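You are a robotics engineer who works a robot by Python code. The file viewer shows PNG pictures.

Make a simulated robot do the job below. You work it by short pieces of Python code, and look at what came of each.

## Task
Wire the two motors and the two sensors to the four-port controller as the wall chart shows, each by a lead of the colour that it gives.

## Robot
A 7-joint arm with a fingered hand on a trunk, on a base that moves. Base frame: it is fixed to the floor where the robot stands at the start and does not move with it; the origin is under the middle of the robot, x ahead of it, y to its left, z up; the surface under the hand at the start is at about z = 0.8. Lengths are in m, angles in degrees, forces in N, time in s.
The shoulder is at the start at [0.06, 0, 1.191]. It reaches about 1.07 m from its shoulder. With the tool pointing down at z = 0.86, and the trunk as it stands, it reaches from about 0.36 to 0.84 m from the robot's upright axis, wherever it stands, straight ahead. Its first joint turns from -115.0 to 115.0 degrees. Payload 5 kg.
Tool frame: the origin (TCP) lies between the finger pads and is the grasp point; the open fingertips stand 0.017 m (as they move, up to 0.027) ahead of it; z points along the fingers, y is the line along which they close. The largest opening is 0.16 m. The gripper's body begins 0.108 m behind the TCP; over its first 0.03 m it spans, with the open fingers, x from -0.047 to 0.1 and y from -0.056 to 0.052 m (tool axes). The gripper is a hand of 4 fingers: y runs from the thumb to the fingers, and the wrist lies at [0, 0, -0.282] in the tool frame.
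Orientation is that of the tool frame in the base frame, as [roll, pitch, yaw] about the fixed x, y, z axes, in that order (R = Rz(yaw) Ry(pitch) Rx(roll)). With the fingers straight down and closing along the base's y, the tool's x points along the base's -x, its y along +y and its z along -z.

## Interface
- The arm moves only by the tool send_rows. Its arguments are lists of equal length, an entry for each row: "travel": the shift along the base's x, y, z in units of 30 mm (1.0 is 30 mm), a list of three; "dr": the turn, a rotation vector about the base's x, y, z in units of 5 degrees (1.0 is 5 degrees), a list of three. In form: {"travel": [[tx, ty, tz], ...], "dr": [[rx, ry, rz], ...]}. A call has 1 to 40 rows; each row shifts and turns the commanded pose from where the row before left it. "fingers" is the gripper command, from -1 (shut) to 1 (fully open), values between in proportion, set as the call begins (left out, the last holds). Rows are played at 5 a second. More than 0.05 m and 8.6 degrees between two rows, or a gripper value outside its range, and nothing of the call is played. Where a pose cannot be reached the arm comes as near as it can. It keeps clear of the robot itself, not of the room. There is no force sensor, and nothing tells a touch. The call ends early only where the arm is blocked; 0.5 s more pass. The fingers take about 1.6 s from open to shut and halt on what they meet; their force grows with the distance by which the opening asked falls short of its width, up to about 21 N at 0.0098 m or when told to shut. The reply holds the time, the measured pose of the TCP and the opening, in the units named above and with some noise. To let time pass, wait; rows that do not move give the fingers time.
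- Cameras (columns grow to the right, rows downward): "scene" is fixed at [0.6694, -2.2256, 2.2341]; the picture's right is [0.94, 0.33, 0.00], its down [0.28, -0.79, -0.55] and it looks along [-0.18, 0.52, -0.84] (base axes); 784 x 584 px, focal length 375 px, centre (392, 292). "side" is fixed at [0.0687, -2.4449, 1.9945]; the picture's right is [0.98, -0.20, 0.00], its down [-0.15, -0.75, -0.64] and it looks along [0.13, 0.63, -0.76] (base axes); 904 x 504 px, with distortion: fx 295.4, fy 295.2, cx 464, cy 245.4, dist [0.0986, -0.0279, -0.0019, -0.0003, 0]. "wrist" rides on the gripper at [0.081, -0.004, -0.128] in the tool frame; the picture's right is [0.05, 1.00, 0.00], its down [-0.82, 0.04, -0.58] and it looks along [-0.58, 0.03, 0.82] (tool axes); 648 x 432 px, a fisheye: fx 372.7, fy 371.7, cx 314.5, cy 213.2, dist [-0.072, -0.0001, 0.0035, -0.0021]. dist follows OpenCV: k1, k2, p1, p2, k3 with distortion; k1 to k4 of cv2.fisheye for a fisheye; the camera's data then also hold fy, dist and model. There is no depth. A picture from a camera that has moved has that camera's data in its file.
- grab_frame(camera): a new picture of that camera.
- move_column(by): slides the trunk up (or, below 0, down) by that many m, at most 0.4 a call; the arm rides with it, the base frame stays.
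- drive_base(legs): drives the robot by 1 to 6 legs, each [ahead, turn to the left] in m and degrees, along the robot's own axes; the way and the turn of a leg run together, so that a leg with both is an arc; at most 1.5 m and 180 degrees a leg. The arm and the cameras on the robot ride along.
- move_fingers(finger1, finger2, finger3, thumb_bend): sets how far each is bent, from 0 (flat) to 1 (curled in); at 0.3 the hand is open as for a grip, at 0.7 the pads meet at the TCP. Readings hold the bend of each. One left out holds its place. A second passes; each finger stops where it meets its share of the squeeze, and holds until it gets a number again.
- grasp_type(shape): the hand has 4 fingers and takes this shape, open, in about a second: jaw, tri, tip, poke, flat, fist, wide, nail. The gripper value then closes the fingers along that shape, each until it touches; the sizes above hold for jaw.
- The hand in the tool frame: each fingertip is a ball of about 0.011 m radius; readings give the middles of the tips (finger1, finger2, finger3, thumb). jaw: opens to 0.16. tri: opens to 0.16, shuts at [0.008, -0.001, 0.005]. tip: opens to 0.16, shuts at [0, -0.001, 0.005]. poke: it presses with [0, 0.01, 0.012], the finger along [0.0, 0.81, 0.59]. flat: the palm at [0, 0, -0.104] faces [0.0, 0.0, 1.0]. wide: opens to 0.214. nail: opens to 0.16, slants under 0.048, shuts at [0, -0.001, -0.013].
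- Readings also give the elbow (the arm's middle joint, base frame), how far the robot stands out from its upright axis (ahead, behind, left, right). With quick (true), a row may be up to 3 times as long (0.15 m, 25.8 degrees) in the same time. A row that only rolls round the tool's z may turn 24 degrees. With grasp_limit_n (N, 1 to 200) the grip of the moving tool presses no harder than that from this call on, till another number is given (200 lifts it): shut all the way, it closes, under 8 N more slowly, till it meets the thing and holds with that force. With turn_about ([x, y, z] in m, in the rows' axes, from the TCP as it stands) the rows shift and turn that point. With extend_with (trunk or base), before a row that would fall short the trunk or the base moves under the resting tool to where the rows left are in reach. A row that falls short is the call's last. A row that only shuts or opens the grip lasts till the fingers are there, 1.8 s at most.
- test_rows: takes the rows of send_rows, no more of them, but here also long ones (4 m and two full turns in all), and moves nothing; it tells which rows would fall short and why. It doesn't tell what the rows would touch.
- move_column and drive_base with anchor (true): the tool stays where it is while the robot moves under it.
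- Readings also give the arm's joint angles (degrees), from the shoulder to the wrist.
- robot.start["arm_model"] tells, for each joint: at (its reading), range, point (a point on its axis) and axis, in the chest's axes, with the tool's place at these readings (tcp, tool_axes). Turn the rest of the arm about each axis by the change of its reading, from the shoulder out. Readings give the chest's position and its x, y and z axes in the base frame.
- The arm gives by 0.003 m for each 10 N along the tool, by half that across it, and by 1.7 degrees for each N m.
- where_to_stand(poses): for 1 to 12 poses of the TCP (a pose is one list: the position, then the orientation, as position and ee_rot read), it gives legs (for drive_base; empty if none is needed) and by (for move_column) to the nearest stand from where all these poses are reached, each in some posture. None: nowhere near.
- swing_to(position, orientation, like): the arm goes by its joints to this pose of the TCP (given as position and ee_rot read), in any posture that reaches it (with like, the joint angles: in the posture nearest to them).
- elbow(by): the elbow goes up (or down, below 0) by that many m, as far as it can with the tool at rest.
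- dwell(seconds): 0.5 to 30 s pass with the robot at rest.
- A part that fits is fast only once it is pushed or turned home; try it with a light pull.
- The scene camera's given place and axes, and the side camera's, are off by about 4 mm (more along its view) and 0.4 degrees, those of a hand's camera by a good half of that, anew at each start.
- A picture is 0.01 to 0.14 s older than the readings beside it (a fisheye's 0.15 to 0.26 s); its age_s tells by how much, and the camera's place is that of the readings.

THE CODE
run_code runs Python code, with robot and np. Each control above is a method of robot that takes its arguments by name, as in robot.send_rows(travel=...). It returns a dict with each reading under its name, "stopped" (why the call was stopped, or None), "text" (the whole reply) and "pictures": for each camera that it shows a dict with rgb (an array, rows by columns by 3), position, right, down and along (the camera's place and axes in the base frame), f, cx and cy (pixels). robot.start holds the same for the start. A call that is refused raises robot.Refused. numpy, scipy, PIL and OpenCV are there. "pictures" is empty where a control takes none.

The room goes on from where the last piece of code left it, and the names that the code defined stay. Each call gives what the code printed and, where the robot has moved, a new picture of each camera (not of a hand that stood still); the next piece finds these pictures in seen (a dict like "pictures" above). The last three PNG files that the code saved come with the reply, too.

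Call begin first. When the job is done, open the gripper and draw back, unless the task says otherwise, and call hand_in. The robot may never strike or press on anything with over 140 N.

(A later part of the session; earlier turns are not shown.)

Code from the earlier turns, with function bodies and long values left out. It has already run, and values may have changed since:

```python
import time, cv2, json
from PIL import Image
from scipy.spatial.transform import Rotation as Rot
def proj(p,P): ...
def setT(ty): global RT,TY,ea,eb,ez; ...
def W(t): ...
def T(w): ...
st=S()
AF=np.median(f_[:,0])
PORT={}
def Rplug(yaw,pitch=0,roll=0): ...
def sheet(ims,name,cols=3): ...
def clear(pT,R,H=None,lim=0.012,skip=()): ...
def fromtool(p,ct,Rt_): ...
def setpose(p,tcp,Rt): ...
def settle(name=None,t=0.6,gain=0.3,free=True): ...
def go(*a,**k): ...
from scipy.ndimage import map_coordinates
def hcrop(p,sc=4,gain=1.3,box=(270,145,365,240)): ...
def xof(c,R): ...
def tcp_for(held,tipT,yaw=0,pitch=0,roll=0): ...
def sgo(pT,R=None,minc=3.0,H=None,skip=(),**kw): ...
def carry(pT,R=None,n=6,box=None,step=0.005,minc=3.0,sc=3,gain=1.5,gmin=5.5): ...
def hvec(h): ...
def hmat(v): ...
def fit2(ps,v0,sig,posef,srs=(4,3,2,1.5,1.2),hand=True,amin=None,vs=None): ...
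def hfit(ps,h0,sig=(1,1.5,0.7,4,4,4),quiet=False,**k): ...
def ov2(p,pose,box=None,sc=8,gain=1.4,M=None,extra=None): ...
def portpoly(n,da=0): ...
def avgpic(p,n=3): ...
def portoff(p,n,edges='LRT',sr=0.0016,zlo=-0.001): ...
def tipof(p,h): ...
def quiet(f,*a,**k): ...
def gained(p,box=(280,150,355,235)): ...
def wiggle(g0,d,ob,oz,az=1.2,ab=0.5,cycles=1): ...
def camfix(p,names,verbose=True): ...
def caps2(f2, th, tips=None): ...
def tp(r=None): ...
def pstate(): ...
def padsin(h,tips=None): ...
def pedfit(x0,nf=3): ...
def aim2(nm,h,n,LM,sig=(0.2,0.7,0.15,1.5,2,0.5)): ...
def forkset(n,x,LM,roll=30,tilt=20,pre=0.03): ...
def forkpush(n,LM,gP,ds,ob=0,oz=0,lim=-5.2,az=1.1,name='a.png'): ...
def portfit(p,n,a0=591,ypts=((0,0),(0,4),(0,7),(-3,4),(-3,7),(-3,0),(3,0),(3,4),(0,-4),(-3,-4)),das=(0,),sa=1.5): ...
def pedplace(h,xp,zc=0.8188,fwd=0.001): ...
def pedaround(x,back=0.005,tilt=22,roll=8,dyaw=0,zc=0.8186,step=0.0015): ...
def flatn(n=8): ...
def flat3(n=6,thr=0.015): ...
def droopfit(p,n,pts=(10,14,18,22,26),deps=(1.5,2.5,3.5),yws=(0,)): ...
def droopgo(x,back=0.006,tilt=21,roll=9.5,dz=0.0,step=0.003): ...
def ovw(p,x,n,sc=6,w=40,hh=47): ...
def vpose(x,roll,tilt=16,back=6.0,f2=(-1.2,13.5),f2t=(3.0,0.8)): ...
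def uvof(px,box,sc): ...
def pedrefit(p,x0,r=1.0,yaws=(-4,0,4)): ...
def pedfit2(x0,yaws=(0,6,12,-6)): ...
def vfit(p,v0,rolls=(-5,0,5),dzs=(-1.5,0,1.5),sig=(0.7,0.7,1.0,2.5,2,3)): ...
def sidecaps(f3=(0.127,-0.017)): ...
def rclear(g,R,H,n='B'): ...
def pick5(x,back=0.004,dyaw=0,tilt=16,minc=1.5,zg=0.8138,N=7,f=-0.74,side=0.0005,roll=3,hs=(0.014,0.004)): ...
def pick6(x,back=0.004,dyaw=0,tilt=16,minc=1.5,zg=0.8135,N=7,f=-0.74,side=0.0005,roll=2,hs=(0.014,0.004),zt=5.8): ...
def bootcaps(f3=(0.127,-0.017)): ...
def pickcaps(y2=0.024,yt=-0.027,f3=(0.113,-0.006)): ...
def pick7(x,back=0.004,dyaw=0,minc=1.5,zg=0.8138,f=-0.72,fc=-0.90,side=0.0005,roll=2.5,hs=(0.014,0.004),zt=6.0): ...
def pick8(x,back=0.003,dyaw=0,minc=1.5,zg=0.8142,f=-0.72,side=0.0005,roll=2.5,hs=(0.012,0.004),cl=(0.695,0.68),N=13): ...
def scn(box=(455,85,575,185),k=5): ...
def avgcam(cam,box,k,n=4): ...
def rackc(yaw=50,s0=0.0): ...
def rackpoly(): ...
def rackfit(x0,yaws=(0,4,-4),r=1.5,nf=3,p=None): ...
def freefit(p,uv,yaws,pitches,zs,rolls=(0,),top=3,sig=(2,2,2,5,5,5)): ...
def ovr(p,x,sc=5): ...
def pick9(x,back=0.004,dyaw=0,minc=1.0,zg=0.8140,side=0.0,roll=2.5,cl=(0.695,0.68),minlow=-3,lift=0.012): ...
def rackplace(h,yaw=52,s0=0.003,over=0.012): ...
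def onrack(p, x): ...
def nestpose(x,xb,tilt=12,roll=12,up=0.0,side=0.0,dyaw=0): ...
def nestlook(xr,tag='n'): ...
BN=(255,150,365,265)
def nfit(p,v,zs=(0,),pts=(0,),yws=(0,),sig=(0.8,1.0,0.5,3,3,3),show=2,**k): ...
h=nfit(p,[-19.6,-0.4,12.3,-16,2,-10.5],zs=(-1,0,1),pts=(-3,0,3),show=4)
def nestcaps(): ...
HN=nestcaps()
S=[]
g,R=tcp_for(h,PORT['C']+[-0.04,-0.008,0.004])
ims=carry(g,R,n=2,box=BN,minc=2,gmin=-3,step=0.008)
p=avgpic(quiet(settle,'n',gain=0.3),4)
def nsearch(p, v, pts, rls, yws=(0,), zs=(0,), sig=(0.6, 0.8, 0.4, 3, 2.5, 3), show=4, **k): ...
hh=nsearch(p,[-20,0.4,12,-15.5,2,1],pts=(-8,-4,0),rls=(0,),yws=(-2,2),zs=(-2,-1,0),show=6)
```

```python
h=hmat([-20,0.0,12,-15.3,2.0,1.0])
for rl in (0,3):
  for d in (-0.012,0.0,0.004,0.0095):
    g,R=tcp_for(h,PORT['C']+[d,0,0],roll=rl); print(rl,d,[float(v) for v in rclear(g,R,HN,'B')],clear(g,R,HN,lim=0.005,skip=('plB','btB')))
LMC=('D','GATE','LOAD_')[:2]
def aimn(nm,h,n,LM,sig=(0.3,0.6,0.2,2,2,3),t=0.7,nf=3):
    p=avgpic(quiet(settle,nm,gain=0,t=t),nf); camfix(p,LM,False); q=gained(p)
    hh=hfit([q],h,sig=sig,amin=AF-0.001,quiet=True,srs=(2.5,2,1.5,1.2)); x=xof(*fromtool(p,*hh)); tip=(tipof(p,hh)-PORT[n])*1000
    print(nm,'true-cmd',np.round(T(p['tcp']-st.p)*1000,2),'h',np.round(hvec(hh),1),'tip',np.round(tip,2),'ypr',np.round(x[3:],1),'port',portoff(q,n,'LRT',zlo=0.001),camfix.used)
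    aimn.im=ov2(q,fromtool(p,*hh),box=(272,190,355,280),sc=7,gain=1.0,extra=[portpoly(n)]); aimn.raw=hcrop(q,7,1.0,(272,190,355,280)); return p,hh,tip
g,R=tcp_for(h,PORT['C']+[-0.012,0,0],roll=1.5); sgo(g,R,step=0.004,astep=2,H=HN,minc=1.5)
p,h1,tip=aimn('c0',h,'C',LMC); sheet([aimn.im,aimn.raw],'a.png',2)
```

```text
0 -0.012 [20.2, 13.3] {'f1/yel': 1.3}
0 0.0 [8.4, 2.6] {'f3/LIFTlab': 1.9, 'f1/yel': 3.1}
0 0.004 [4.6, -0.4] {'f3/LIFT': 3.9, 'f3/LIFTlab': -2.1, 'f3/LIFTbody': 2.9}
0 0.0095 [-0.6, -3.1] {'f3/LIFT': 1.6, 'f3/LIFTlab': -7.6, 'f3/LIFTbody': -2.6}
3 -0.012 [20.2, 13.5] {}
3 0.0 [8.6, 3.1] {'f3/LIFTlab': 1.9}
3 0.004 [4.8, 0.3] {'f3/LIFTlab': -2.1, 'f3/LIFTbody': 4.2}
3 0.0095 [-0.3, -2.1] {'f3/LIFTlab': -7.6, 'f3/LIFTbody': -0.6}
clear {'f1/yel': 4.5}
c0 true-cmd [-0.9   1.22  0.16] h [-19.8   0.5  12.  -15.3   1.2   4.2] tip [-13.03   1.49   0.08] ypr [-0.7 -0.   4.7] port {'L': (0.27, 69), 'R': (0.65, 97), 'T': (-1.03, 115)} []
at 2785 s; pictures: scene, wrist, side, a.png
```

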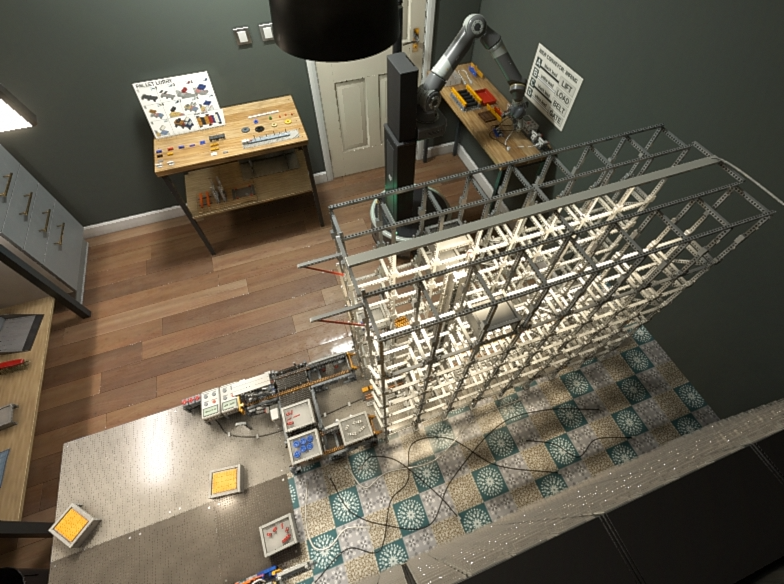

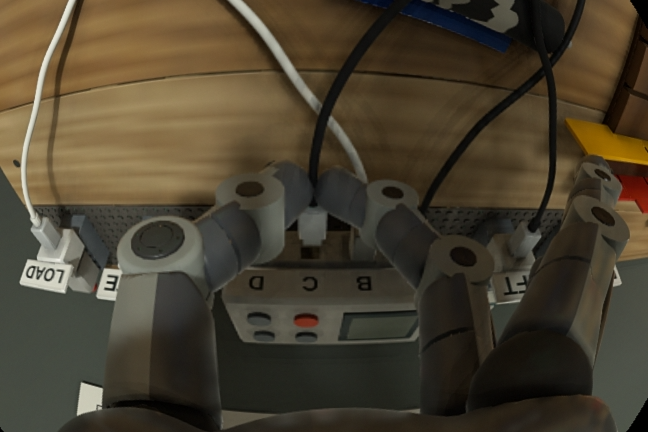

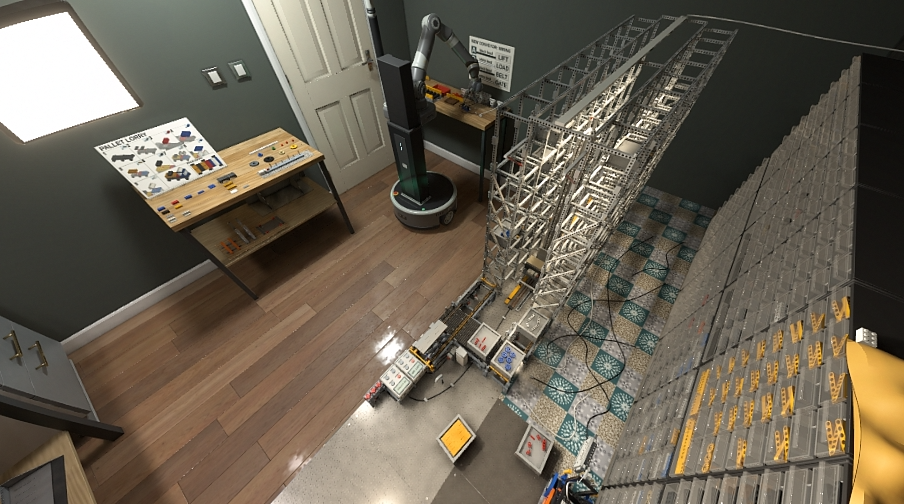

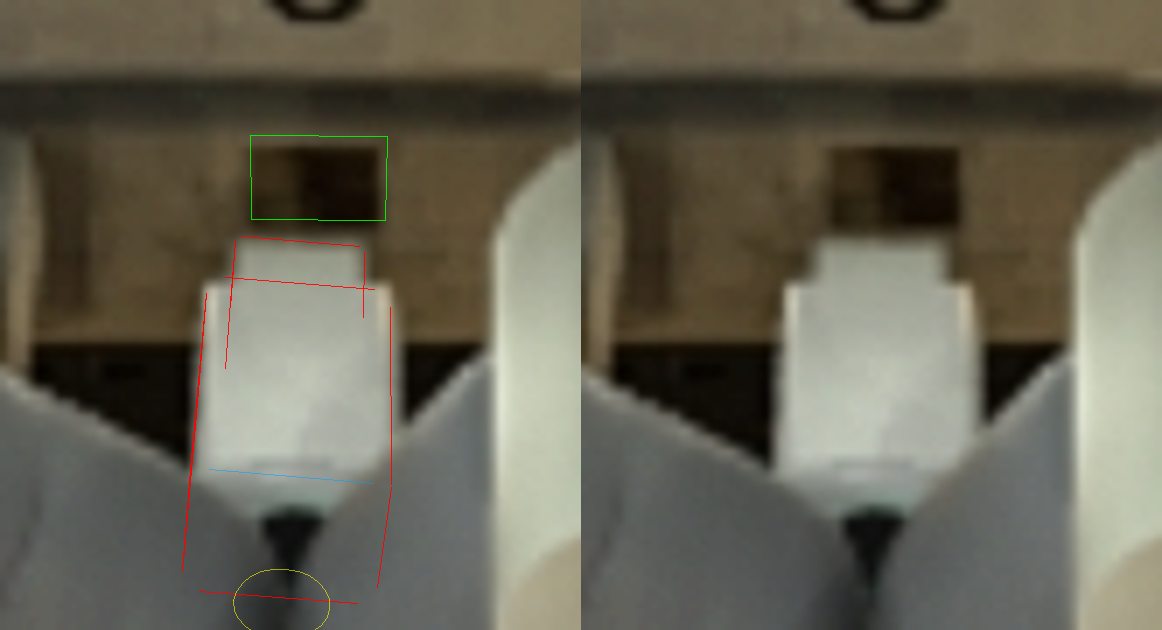

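```python
from scipy.ndimage import gaussian_filter
FREF={}
def facerect(p,n,db=0,dz=0,zr=(0.007,0.027),br=0.011,res=0.00015):
    bb=np.arange(br,-br,-res); zz=np.arange(zr[1],zr[0],-res); P=PORT[n]+np.stack([0*bb[None]+0*zz[:,None],bb[None]+db+0*zz[:,None],zz[:,None]+dz+0*bb[None]],-1); uv=proj(p,P@RT.T)
    I=np.log(map_coordinates(p['rgb'].astype(np.float32).sum(2),[uv[...,1],uv[...,0]],order=1)+10); return I-gaussian_filter(I,14)
def faceref(p,n,**k):
    camfix(p,(n,),True); assert camfix.used; FREF[n]=(facerect(p,n,**k),k)
def facefix(p,n):
    ref,k=FREF[n]; setpose(p,p.get('meas',p['tcp']),p['Rt']); m=22; A=facerect(p,n,**k).astype(np.float32); Tm=ref[m:-m,m:-m].astype(np.float32)
    r=cv2.matchTemplate(A,Tm,cv2.TM_CCOEFF_NORMED); iy,ix=np.unravel_index(r.argmax(),r.shape); facefix.q=float(r.max())
    if facefix.q<0.6 or min(iy,ix)==0 or max(iy,ix)==2*m: facefix.s=None; return None
    sub=lambda a,b,c:0.5*(a-c)/(a-2*b+c); fy=iy+sub(r[iy-1,ix],r[iy,ix],r[iy+1,ix])-m; fx=ix+sub(r[iy,ix-1],r[iy,ix],r[iy,ix+1])-m
    ob,oz=-fx*0.15,-fy*0.15; d=PORT[n]+[0,0,0.016]-T(p['position']); w=0.1/0.55
    A=np.array([[-d[1]/d[0],1,0],[-d[2]/d[0],0,1]]+list(np.eye(3)*w)); s=np.linalg.lstsq(A,np.array([ob,oz,0,0,0]),rcond=None)[0]
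    setpose(p,p['tcp']-W(s/1000),p['Rt']); facefix.s=-s; return s
faceref(p,'C'); Image.fromarray(((FREF['C'][0]+0.6)/1.0*255).clip(0,255).astype(np.uint8)).resize((440,400)).save('c.png')
SN=(0.3,0.6,0.2,1.5,1.5,0.6)
def aimn(nm,h,n,sig=SN,t=0.7,nf=3,box=(272,190,355,280)):
    p=avgpic(quiet(settle,nm,gain=0,t=t),nf); facefix(p,n); q=gained(p)
    hh=hfit([q],h,sig=sig,amin=AF-0.001,quiet=True,srs=(2.5,2,1.5,1.2)); x=xof(*fromtool(p,*hh)); tip=(tipof(p,hh)-PORT[n])*1000; p['give']=T(p['tcp']-st.p)*1000
    print(nm,'give',np.round(p['give'],1),'h',np.round(hvec(hh),1),'tip',np.round(tip,2),'ypr',np.round(x[3:],1),'q %.2f'%facefix.q,'d %.1f'%pstate()[0])
    aimn.im=ov2(q,fromtool(p,*hh),box=box,sc=5,gain=1.0,extra=[portpoly(n)]); aimn.raw=hcrop(q,5,1.0,box); return p,hh,tip
h=hmat([-19.9,0.1,12,-15.3,1.8,0.3])
g,R=tcp_for(h,PORT['C']+[-0.008,0,0],yaw=2,roll=1.0); sgo(g,R,step=0.002,astep=1,H=HN,minc=1.5); p,h1,tip=aimn('c1',h,'C'); ims=[aimn.im]; print(portoff(gained(p),'C','LRT',zlo=0.001))
go(T(st.p)+(np.array([-2.5,0,0])-tip)/1000,step=0.0015); p,h1,tip=aimn('c2',h,'C'); ims+=[aimn.im,aimn.raw]; print(portoff(gained(p),'C','LRT',zlo=0.001)); sheet(ims,'a.png',3)
```

```text
cam shift [ 0.58 -0.41  0.88] true-cmd [-0.32  0.81  1.04] ['C']
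clear {'f1/yel': 4.5}
c1 give [-1.8  0.1  0.6] h [-19.8   0.1  12.  -15.1   1.5   0.2] tip [-9.88  0.02  0.62] ypr [1.7 0.2 1. ] q 0.96 d 23.2
{'L': (0.0, 111), 'R': (-0.17, 114), 'T': (0.0, 58)}
c2 give [-1.5 -0.4  1.1] h [-19.8  -0.   12.  -15.    1.7   0.1] tip [-2.19 -0.58  0.51] ypr [1.9 0.3 0.9] q 0.96 d 23.2
{'L': (1.43, 35), 'R': (-1.53, 36), 'T': (0.35, 64)}
at 2789 s; pictures: scene, wrist, side, c.png, a.png
```

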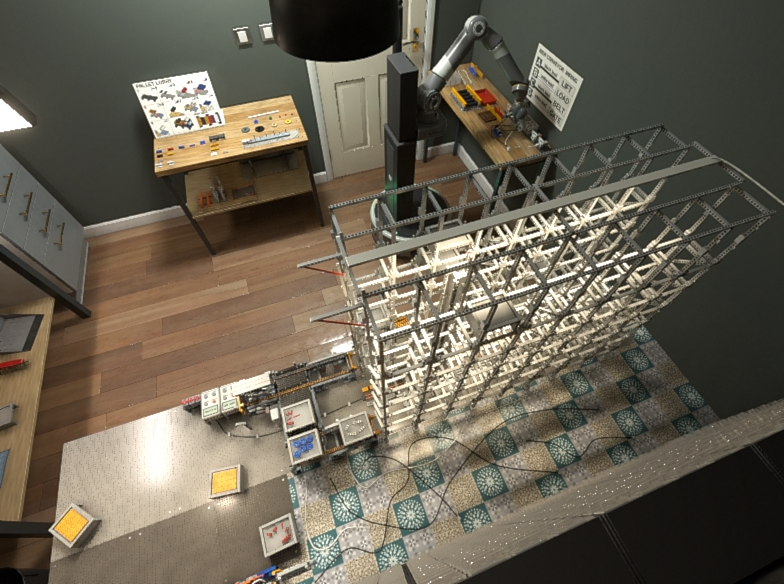

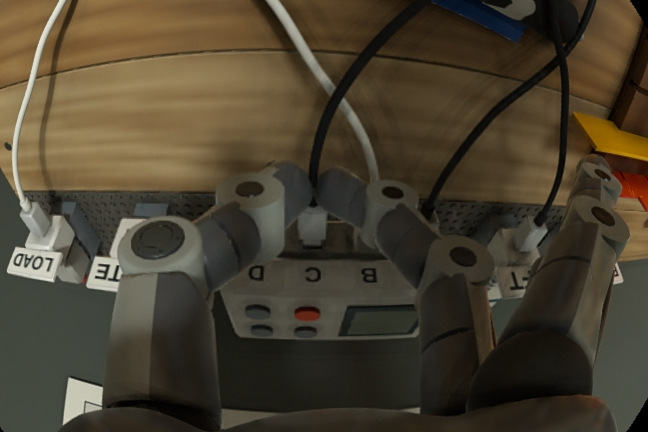

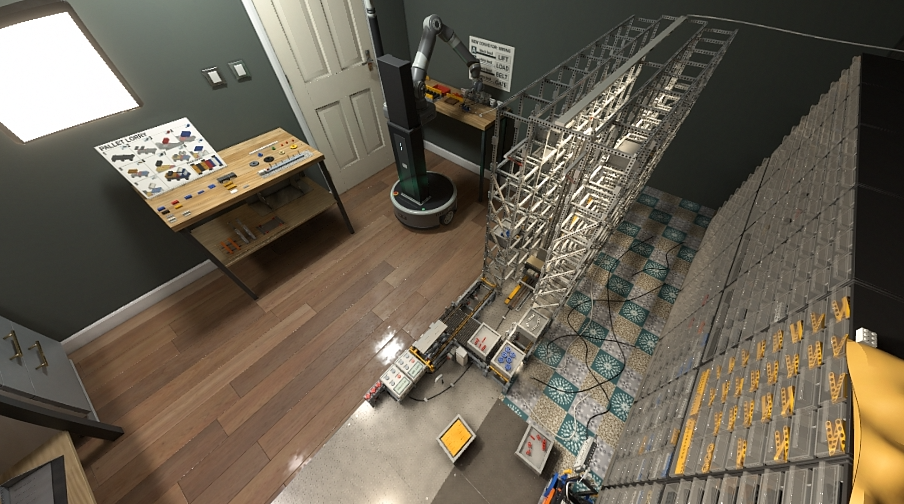

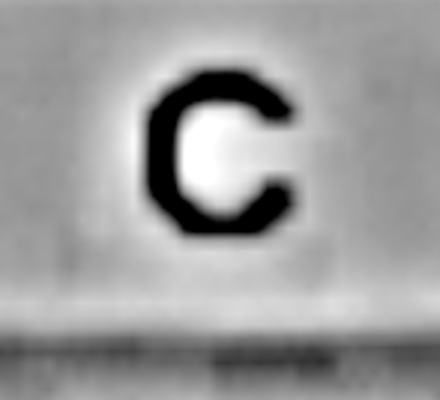

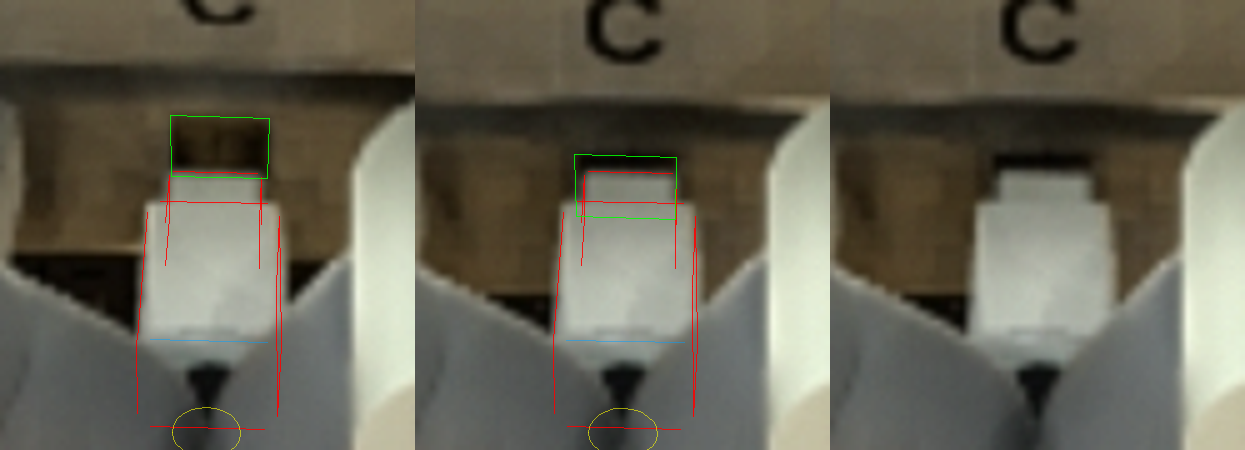

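```python
h=h1; g0=T(st.p)-np.array([tip[0],-0.45,0.3])/1000   # commanded pose with the nose at the mouth
def pushn(ds,g0,h,n,off=(0,0),wig=0,ab=0.3,sig=(0.8,0.7,0.25,3,3,1.5),name='a.png',lim=-6):
    ims=[]
    for d in ds:
        if wig: wiggle(g0,d,off[0],off[1],az=wig,ab=ab)
        else: go(g0+np.array([d,off[0],off[1]])/1000,step=0.001)
        p,h,tip=aimn('d%g'%d,h,n,sig=sig,t=0.6,nf=2); ims.append(aimn.im)
        if p['give'][0]<lim: break
    pushn.p=p; pushn.tip=tip; sheet(ims+[aimn.raw],name,4); return h
h1=pushn([0,1.2,2.4],g0,h,'C')
```

```text
d0 give [-1.3  0.4  1.2] h [-19.8  -0.7  12.  -14.5   0.6  -1.3] tip [ 0.13 -0.24  0.52] ypr [ 0.9  0.8 -0.5] q 0.97 d 23.2
d1.2 give [-2.5  0.4  1.2] h [-19.8  -0.7  11.9 -14.7   0.9  -1.8] tip [ 0.18 -0.21  0.49] ypr [ 1.1  0.6 -1. ] q 0.97 d 23.2
d2.4 give [-1.8  0.8  0.9] h [-19.7  -0.7  11.9 -13.7   0.6  -1.6] tip [1.98 0.03 0.51] ypr [ 0.8  1.7 -0.9] q 0.97 d 23.2
at 2793 s; pictures: scene, wrist, side, a.png
```

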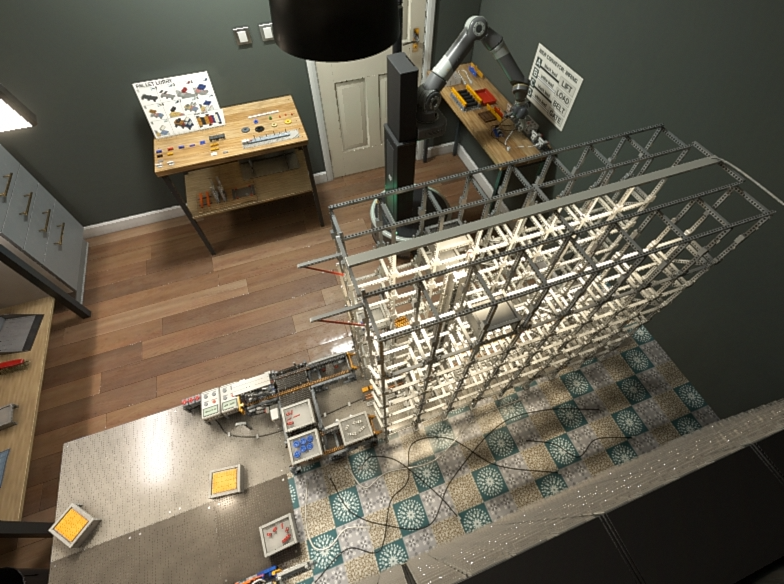

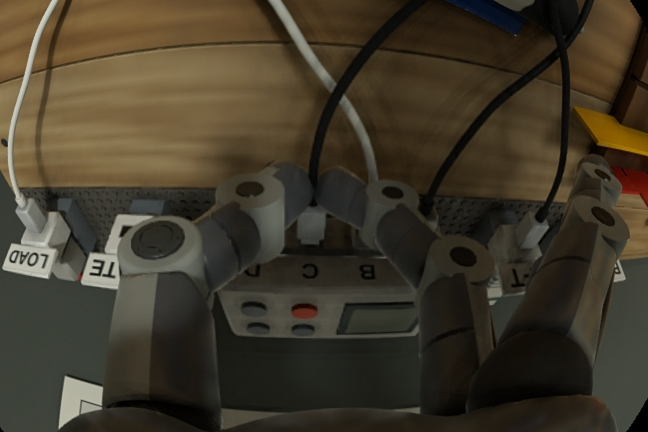

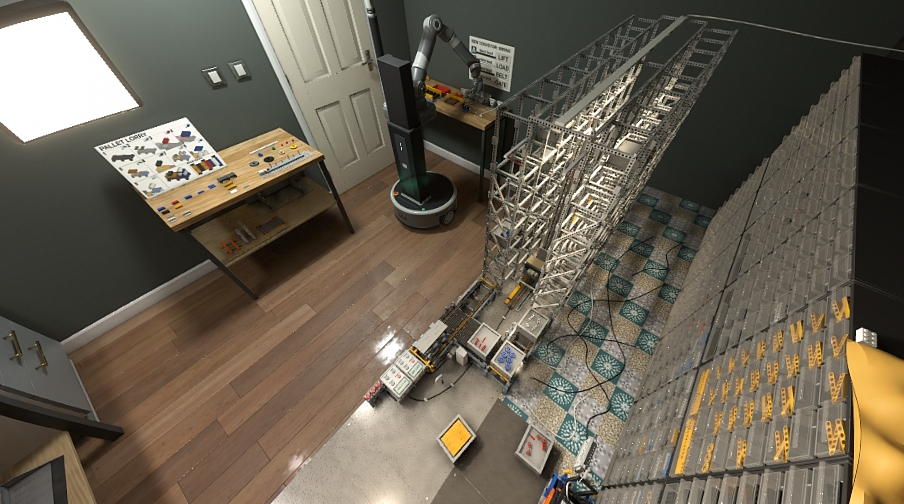

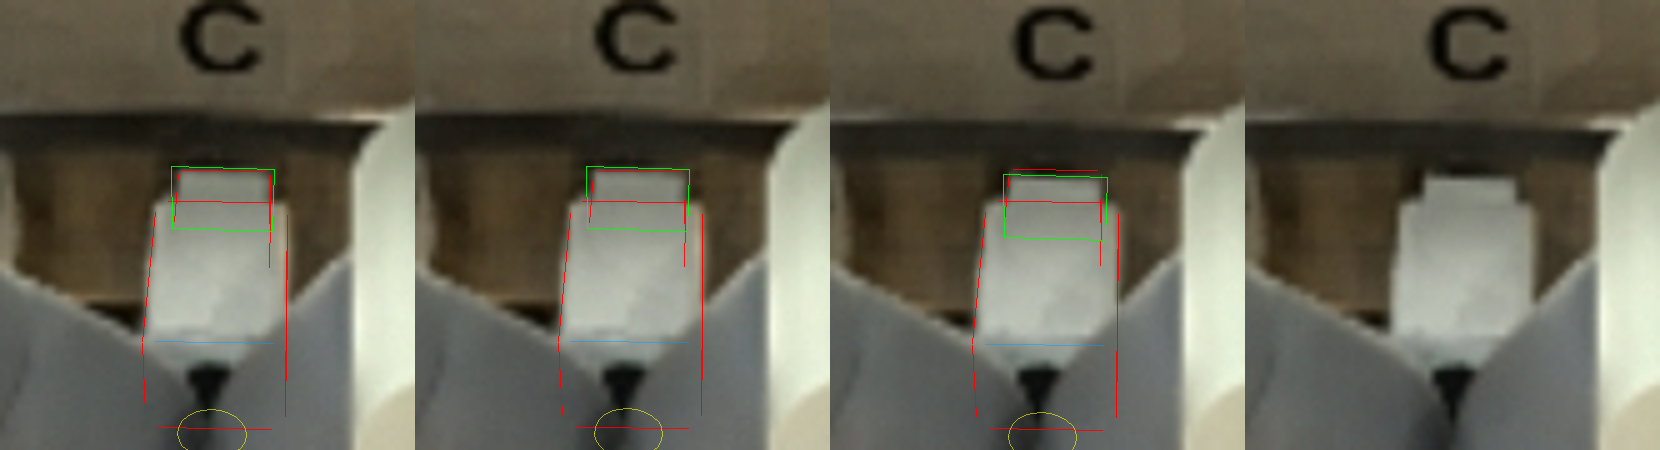

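```python
h=h1; print(clear(T(pushn.p['tcp'])+[0.002,0,0],pushn.p['Rt'],HN,lim=0.005,skip=('plB','btB')))
h1=pushn([3.6,4.8],g0,h,'C',off=(-0.1,-0.2),wig=0.7)
```

```text
{'f3/LIFTlab': 2.5}
d3.6 give [-2.7  0.1  0.6] h [-19.7  -0.7  11.9 -13.5   0.8  -1.9] tip [ 2.22 -0.69  0.15] ypr [ 1.   1.8 -1.1] q 0.95 d 23.2
d4.8 give [-2.6  0.5  0.1] h [-19.7  -0.7  11.8 -12.4   1.3  -2.1] tip [ 3.55 -0.16  0.09] ypr [ 1.5  3.  -1.4] q 0.95 d 23.2
at 2798 s; pictures: scene, wrist, side, a.png
```

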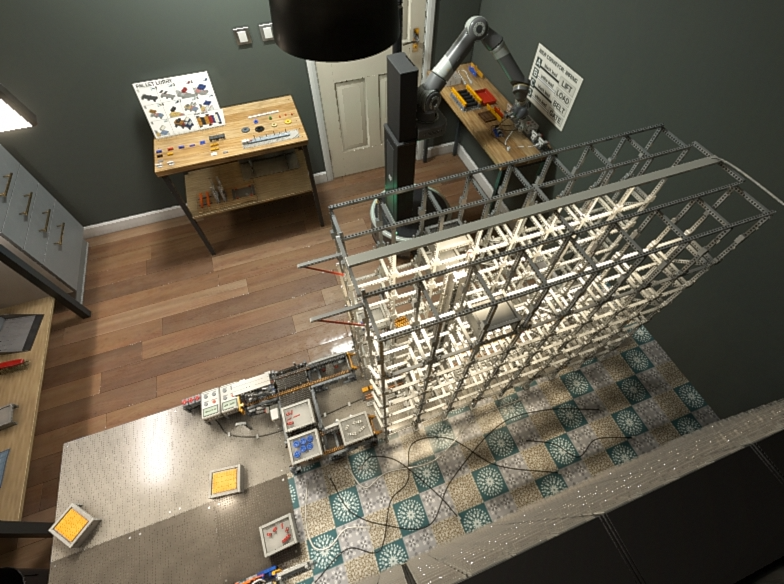

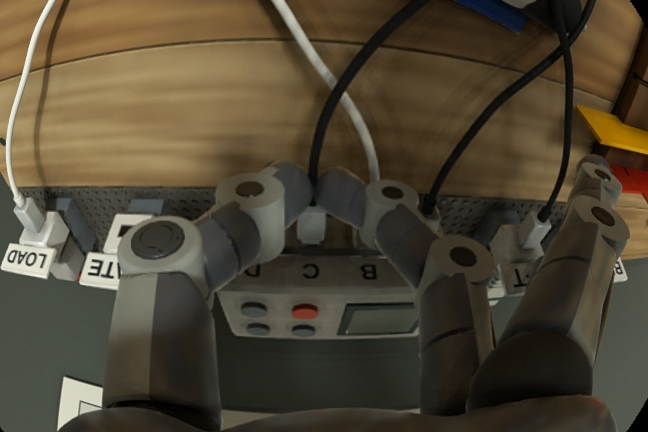

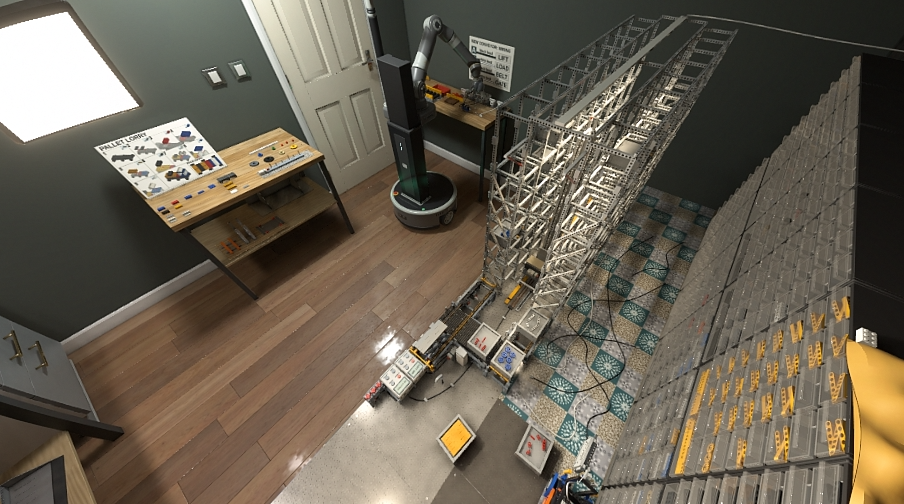

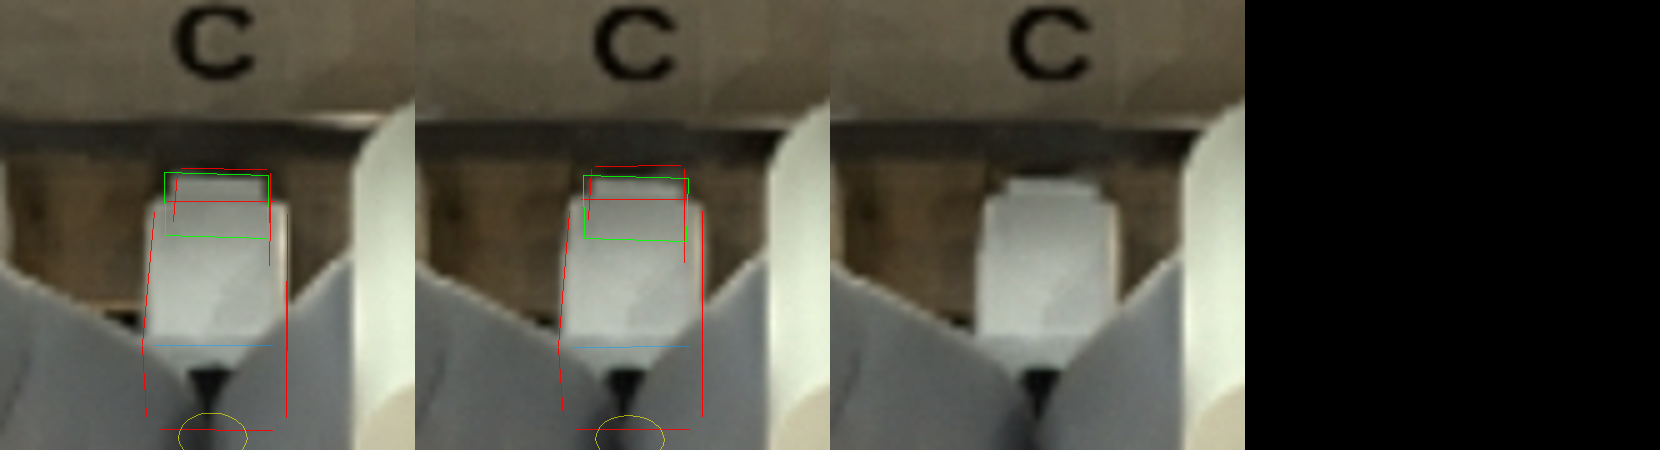

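```python
h=h1; piv=h[0]+h[1]@np.array([-0.0195,0,0]); print(np.round(piv*1000,1))
go(T(st.p)+[0,0,0.0007],step=0.001)
P0=T(st.p+st.R@piv); Ra=st.R.copy(); ims=[]
for k in (1,2,3):
    Rn=RT@Rot.from_euler('x',3.7*k,degrees=True).as_matrix()@RT.T@Ra; go(P0-T(Rn@piv),Rn,step=0.001,astep=0.8)
    v=hvec(h); h=hmat([v[0],v[1],v[2],v[3],v[4],v[5]-2.5])
    p,h,tip=aimn('r%d'%k,h,'C',sig=(0.8,0.7,0.25,3,3,3),nf=2); ims.append(aimn.im); print('   pivot',np.round((T(p['tcp']+p['Rt']@piv)-PORT['C'])*1000,1))
sheet(ims+[aimn.raw],'a.png',4)
```

```text
[-0.7 -1.2  7.7]
r1 give [-2.2  0.1  0.4] h [-19.7  -0.1  11.8 -12.6   1.   -3. ] tip [ 3.94 -0.28  0.99] ypr [0.9 2.6 1.4] q 0.96 d 23.2
   pivot [-34.4  -1.5  -0.9]
r2 give [-2.3 -0.1  0.8] h [-20.1  -0.1  11.7 -10.7   3.1  -9.7] tip [ 4.09 -0.17  2.34] ypr [ 2.4  4.8 -2. ] q 0.96 d 23.2
   pivot [-34.6  -1.8  -0.5]
r3 give [-2.1 -0.4  0.4] h [-19.8   0.   11.7 -10.3   3.1 -12.9] tip [ 4.04 -0.37  2.26] ypr [ 2.2  5.5 -1.4] q 0.96 d 23.2
   pivot [-34.3  -2.1  -0.9]
at 2804 s; pictures: scene, wrist, side, a.png
```

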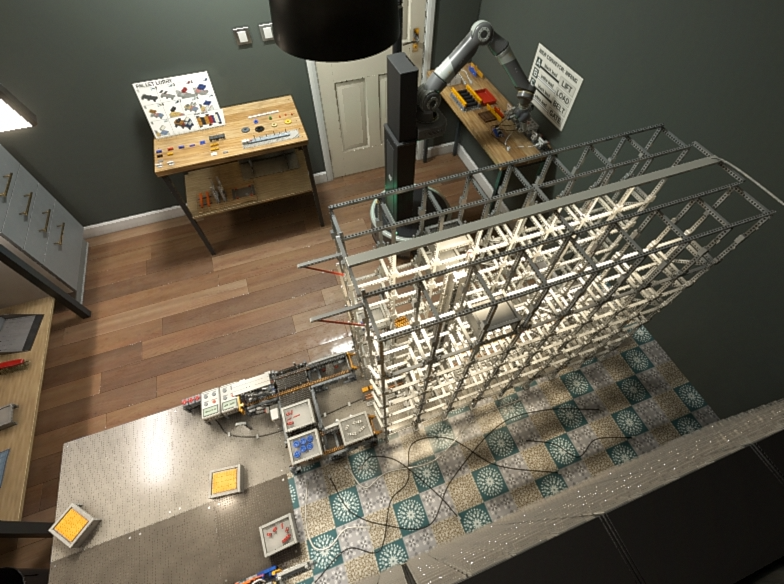

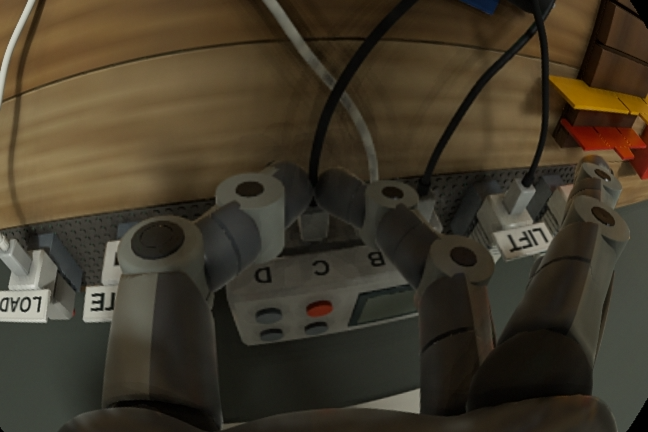

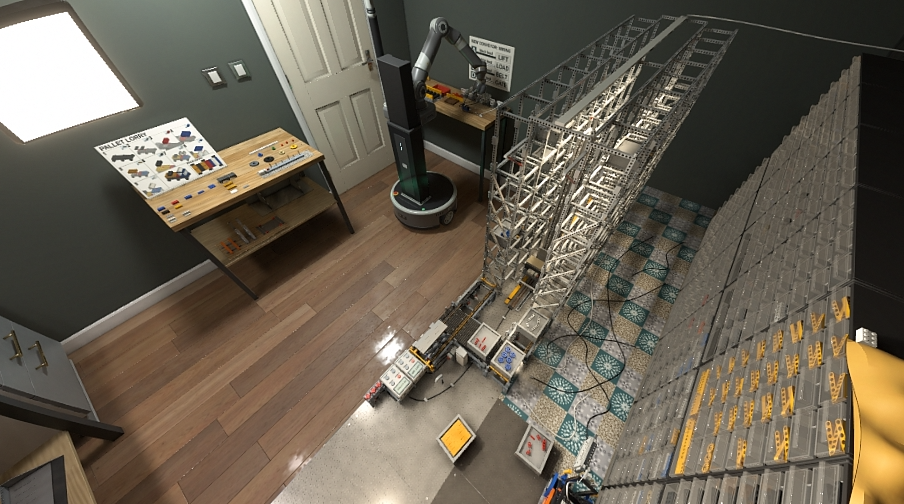

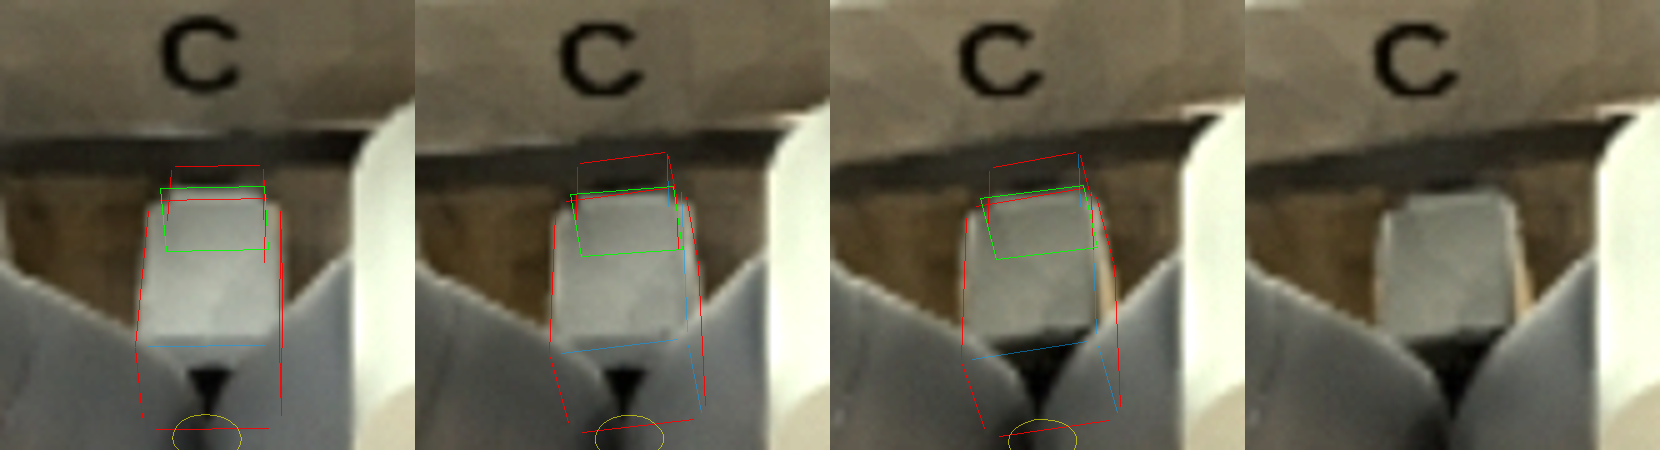

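```python
def lookn(n,tag='',box=(272,190,355,280)):
    p=avgpic(quiet(settle,'ln',gain=0,t=0.6),2); facefix(p,n); p['give']=T(p['tcp']-st.p)*1000; t=p['tips']; p['piv']=(T(p['tcp']+p['Rt']@piv)-PORT[n])*1000
    print(tag,'give',np.round(p['give'],1),'pivot',np.round(p['piv'],1),'q %.2f'%facefix.q,tp()[:52]); lookn.im=ov2(gained(p),(W(np.r_[0.59545,PORT[n][1:]]),Rplug(0)),box=box,sc=5,gain=1.0); lookn.raw=hcrop(gained(p),5,1.0,box); return p
gP=T(st.p)+[0,0.0013,0.0005]; ims=[]
for d in (0,1.3,2.6):
    wiggle(gP,d,0,0,az=0.9,ab=0.4); p=lookn('C',d); ims.append(lookn.im)
    if p['give'][0]<-6: break
sheet(ims+[lookn.raw],'a.png',4)
```

```text
0 give [-2.9  0.2  0.2] pivot [-35.1  -0.2  -0.6] q 0.94 f2 [9.7 7.6] th [-13.4   5.6] dist 23.2 ang 4.9 bend
1.3 give [-3.1 -0.5  0.7] pivot [-34.1  -0.9  -0.2] q 0.96 f2 [9.7 7.6] th [-13.4   5.6] dist 23.2 ang 4.9 bend
2.6 give [-3.2 -0.9  0.2] pivot [-32.8  -1.3  -0.7] q 0.97 f2 [9.7 7.6] th [-13.4   5.6] dist 23.2 ang 4.9 bend
at 2813 s; pictures: scene, wrist, side, a.png
```

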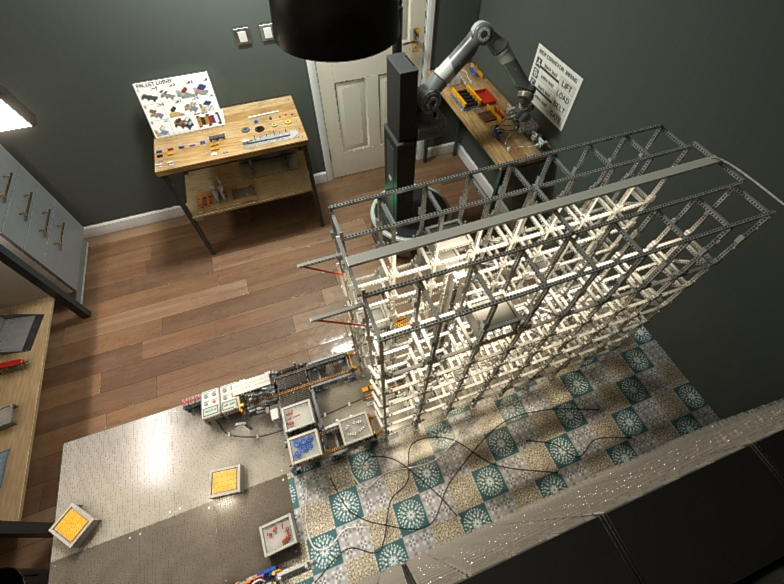

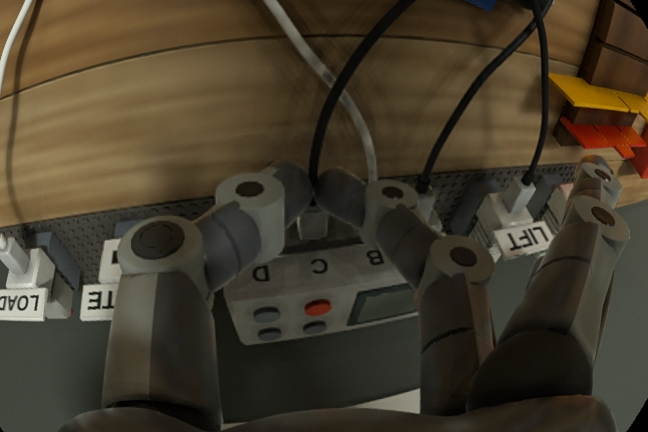

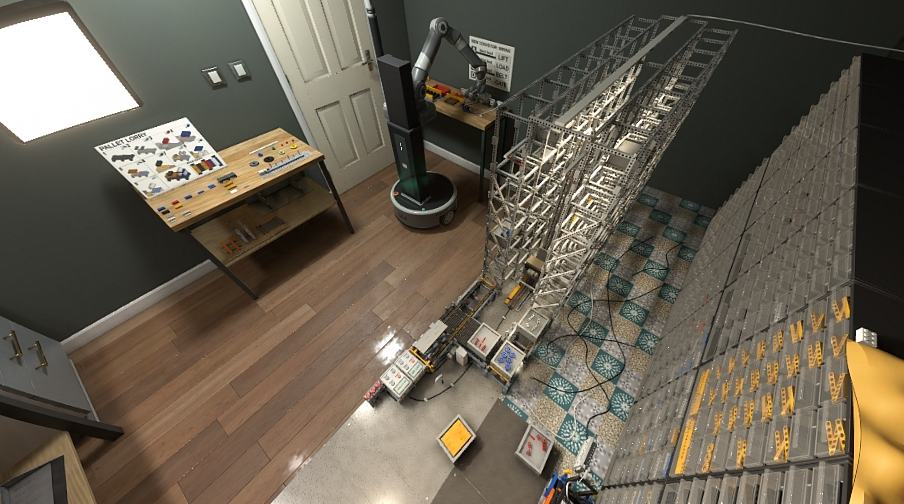

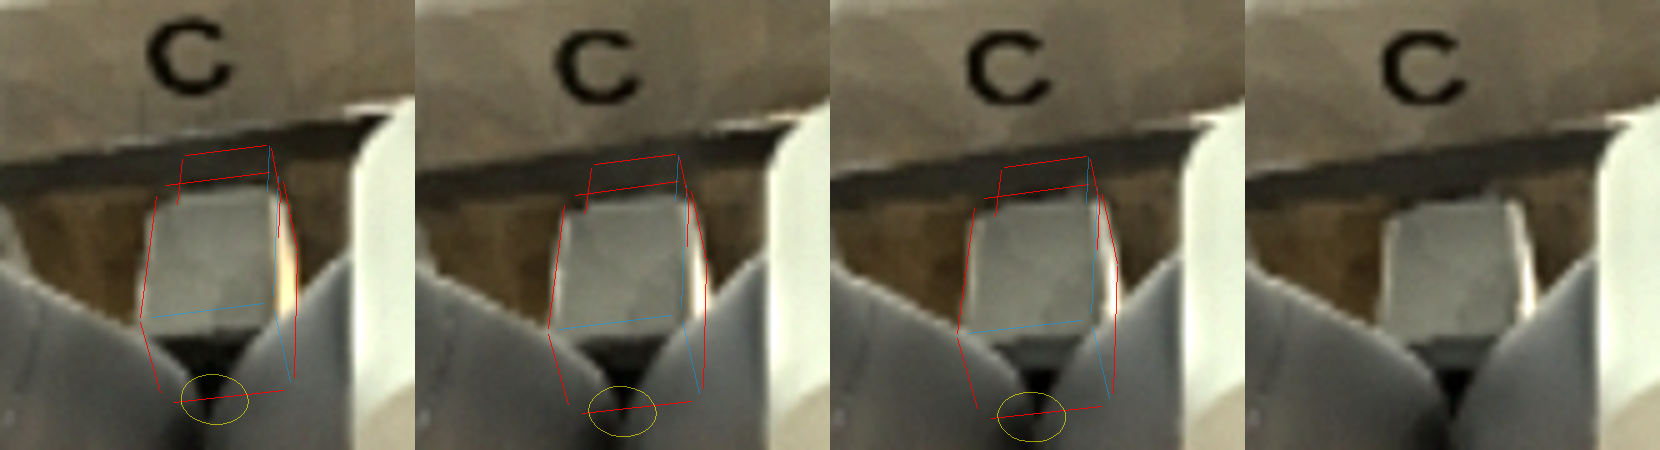

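```python
ims=[]
for d in (3.9,5.2,6.4):
    wiggle(gP,d,0.5,0.2,az=0.9,ab=0.4); p=lookn('C',d); ims.append(lookn.im)
    if p['give'][0]<-6: break
sheet(ims+[lookn.raw],'a.png',4)
```

```text
3.9 give [-2.5 -0.4  0.8] pivot [-30.9  -0.3   0.2] q 0.95 f2 [9.7 7.6] th [-13.4   5.6] dist 23.2 ang 4.9 bend
5.2 give [-1.6 -0.6 -0.5] pivot [-28.7  -0.5  -1.1] q 0.94 f2 [9.7 7.6] th [-13.4   5.6] dist 23.2 ang 4.9 bend
6.4 give [-2.7 -0.6 -0. ] pivot [-28.6  -0.5  -0.6] q 0.94 f2 [8.8 7. ] th [-13.4   5.6] dist 22.2 ang 3.6 bend
at 2821 s; pictures: scene, wrist, side, a.png
```

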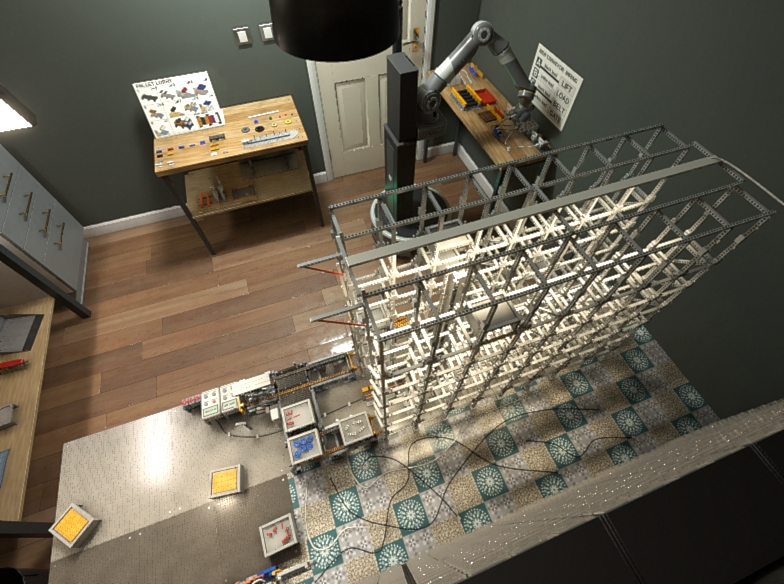

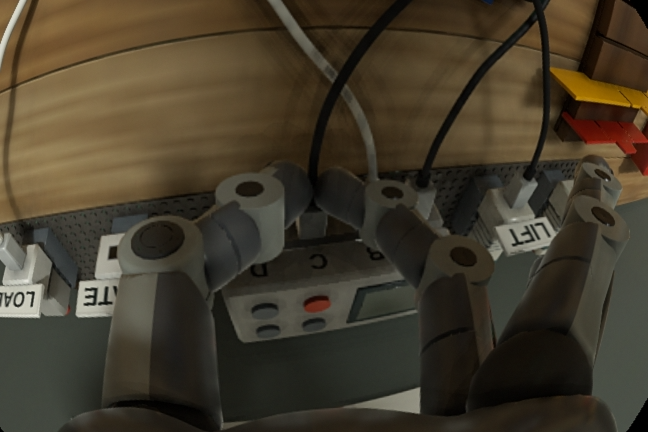

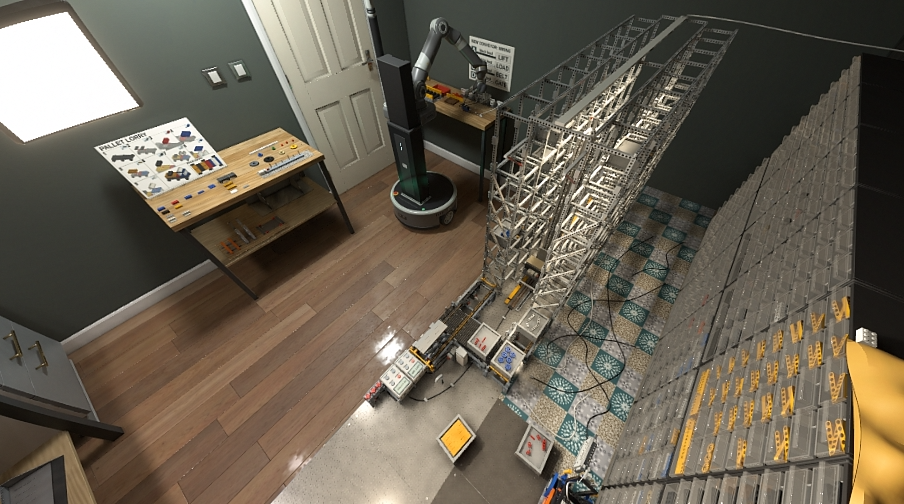

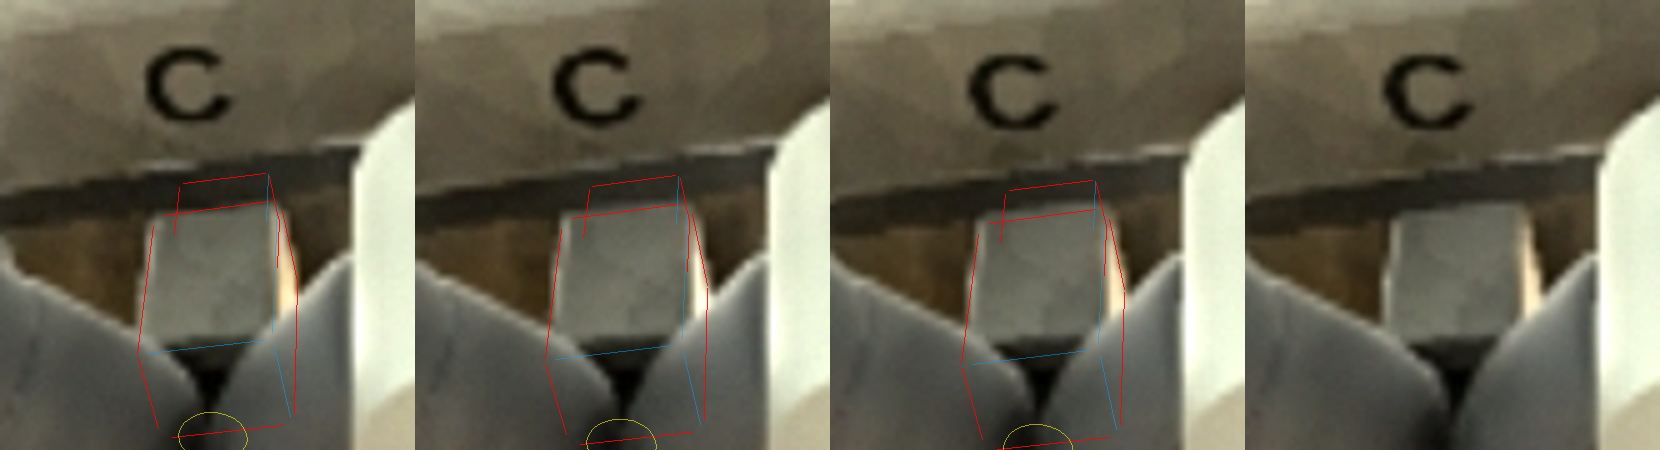

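```python
ims=[]
for d in (7.6,8.5):
    wiggle(gP,d,0.5,0.2,az=0.7,ab=0.3); p=lookn('C',d); ims.append(lookn.im)
    if p['give'][0]<-5: break
for d in (5,3,1.5):
    go(gP+np.array([d,0.5,0.2])/1000,step=0.001); p=lookn('C',d); ims.append(lookn.im)
sheet(ims,'a.png',5)
```

```text
7.6 give [-3.8 -0.5  0.1] pivot [-28.5  -0.3  -0.5] q 0.95 f2 [9.8 7.4] th [-13.4   5.6] dist 23.3 ang 4.4 bend
8.5 give [-4.1 -0.4 -0.5] pivot [-27.9  -0.3  -1.1] q 0.94 f2 [10.3  6.8] th [-13.4   5.6] dist 23.7 ang 2.9 be
5 give [-1.5 -0.3  0.1] pivot [-28.7  -0.2  -0.5] q 0.93 f2 [8.5 7.5] th [-13.4   5.6] dist 22.0 ang 5.0 bend
3 give [-0.8 -0.6  1.3] pivot [-30.   -0.5   0.7] q 0.95 f2 [8.5 7.5] th [-13.4   5.6] dist 22.0 ang 5.0 bend
1.5 give [ 0.7 -0.5  0.1] pivot [-30.1  -0.4  -0.5] q 0.97 f2 [8.5 7.5] th [-13.4   5.6] dist 22.0 ang 5.0 bend
at 2830 s; pictures: scene, wrist, side
```

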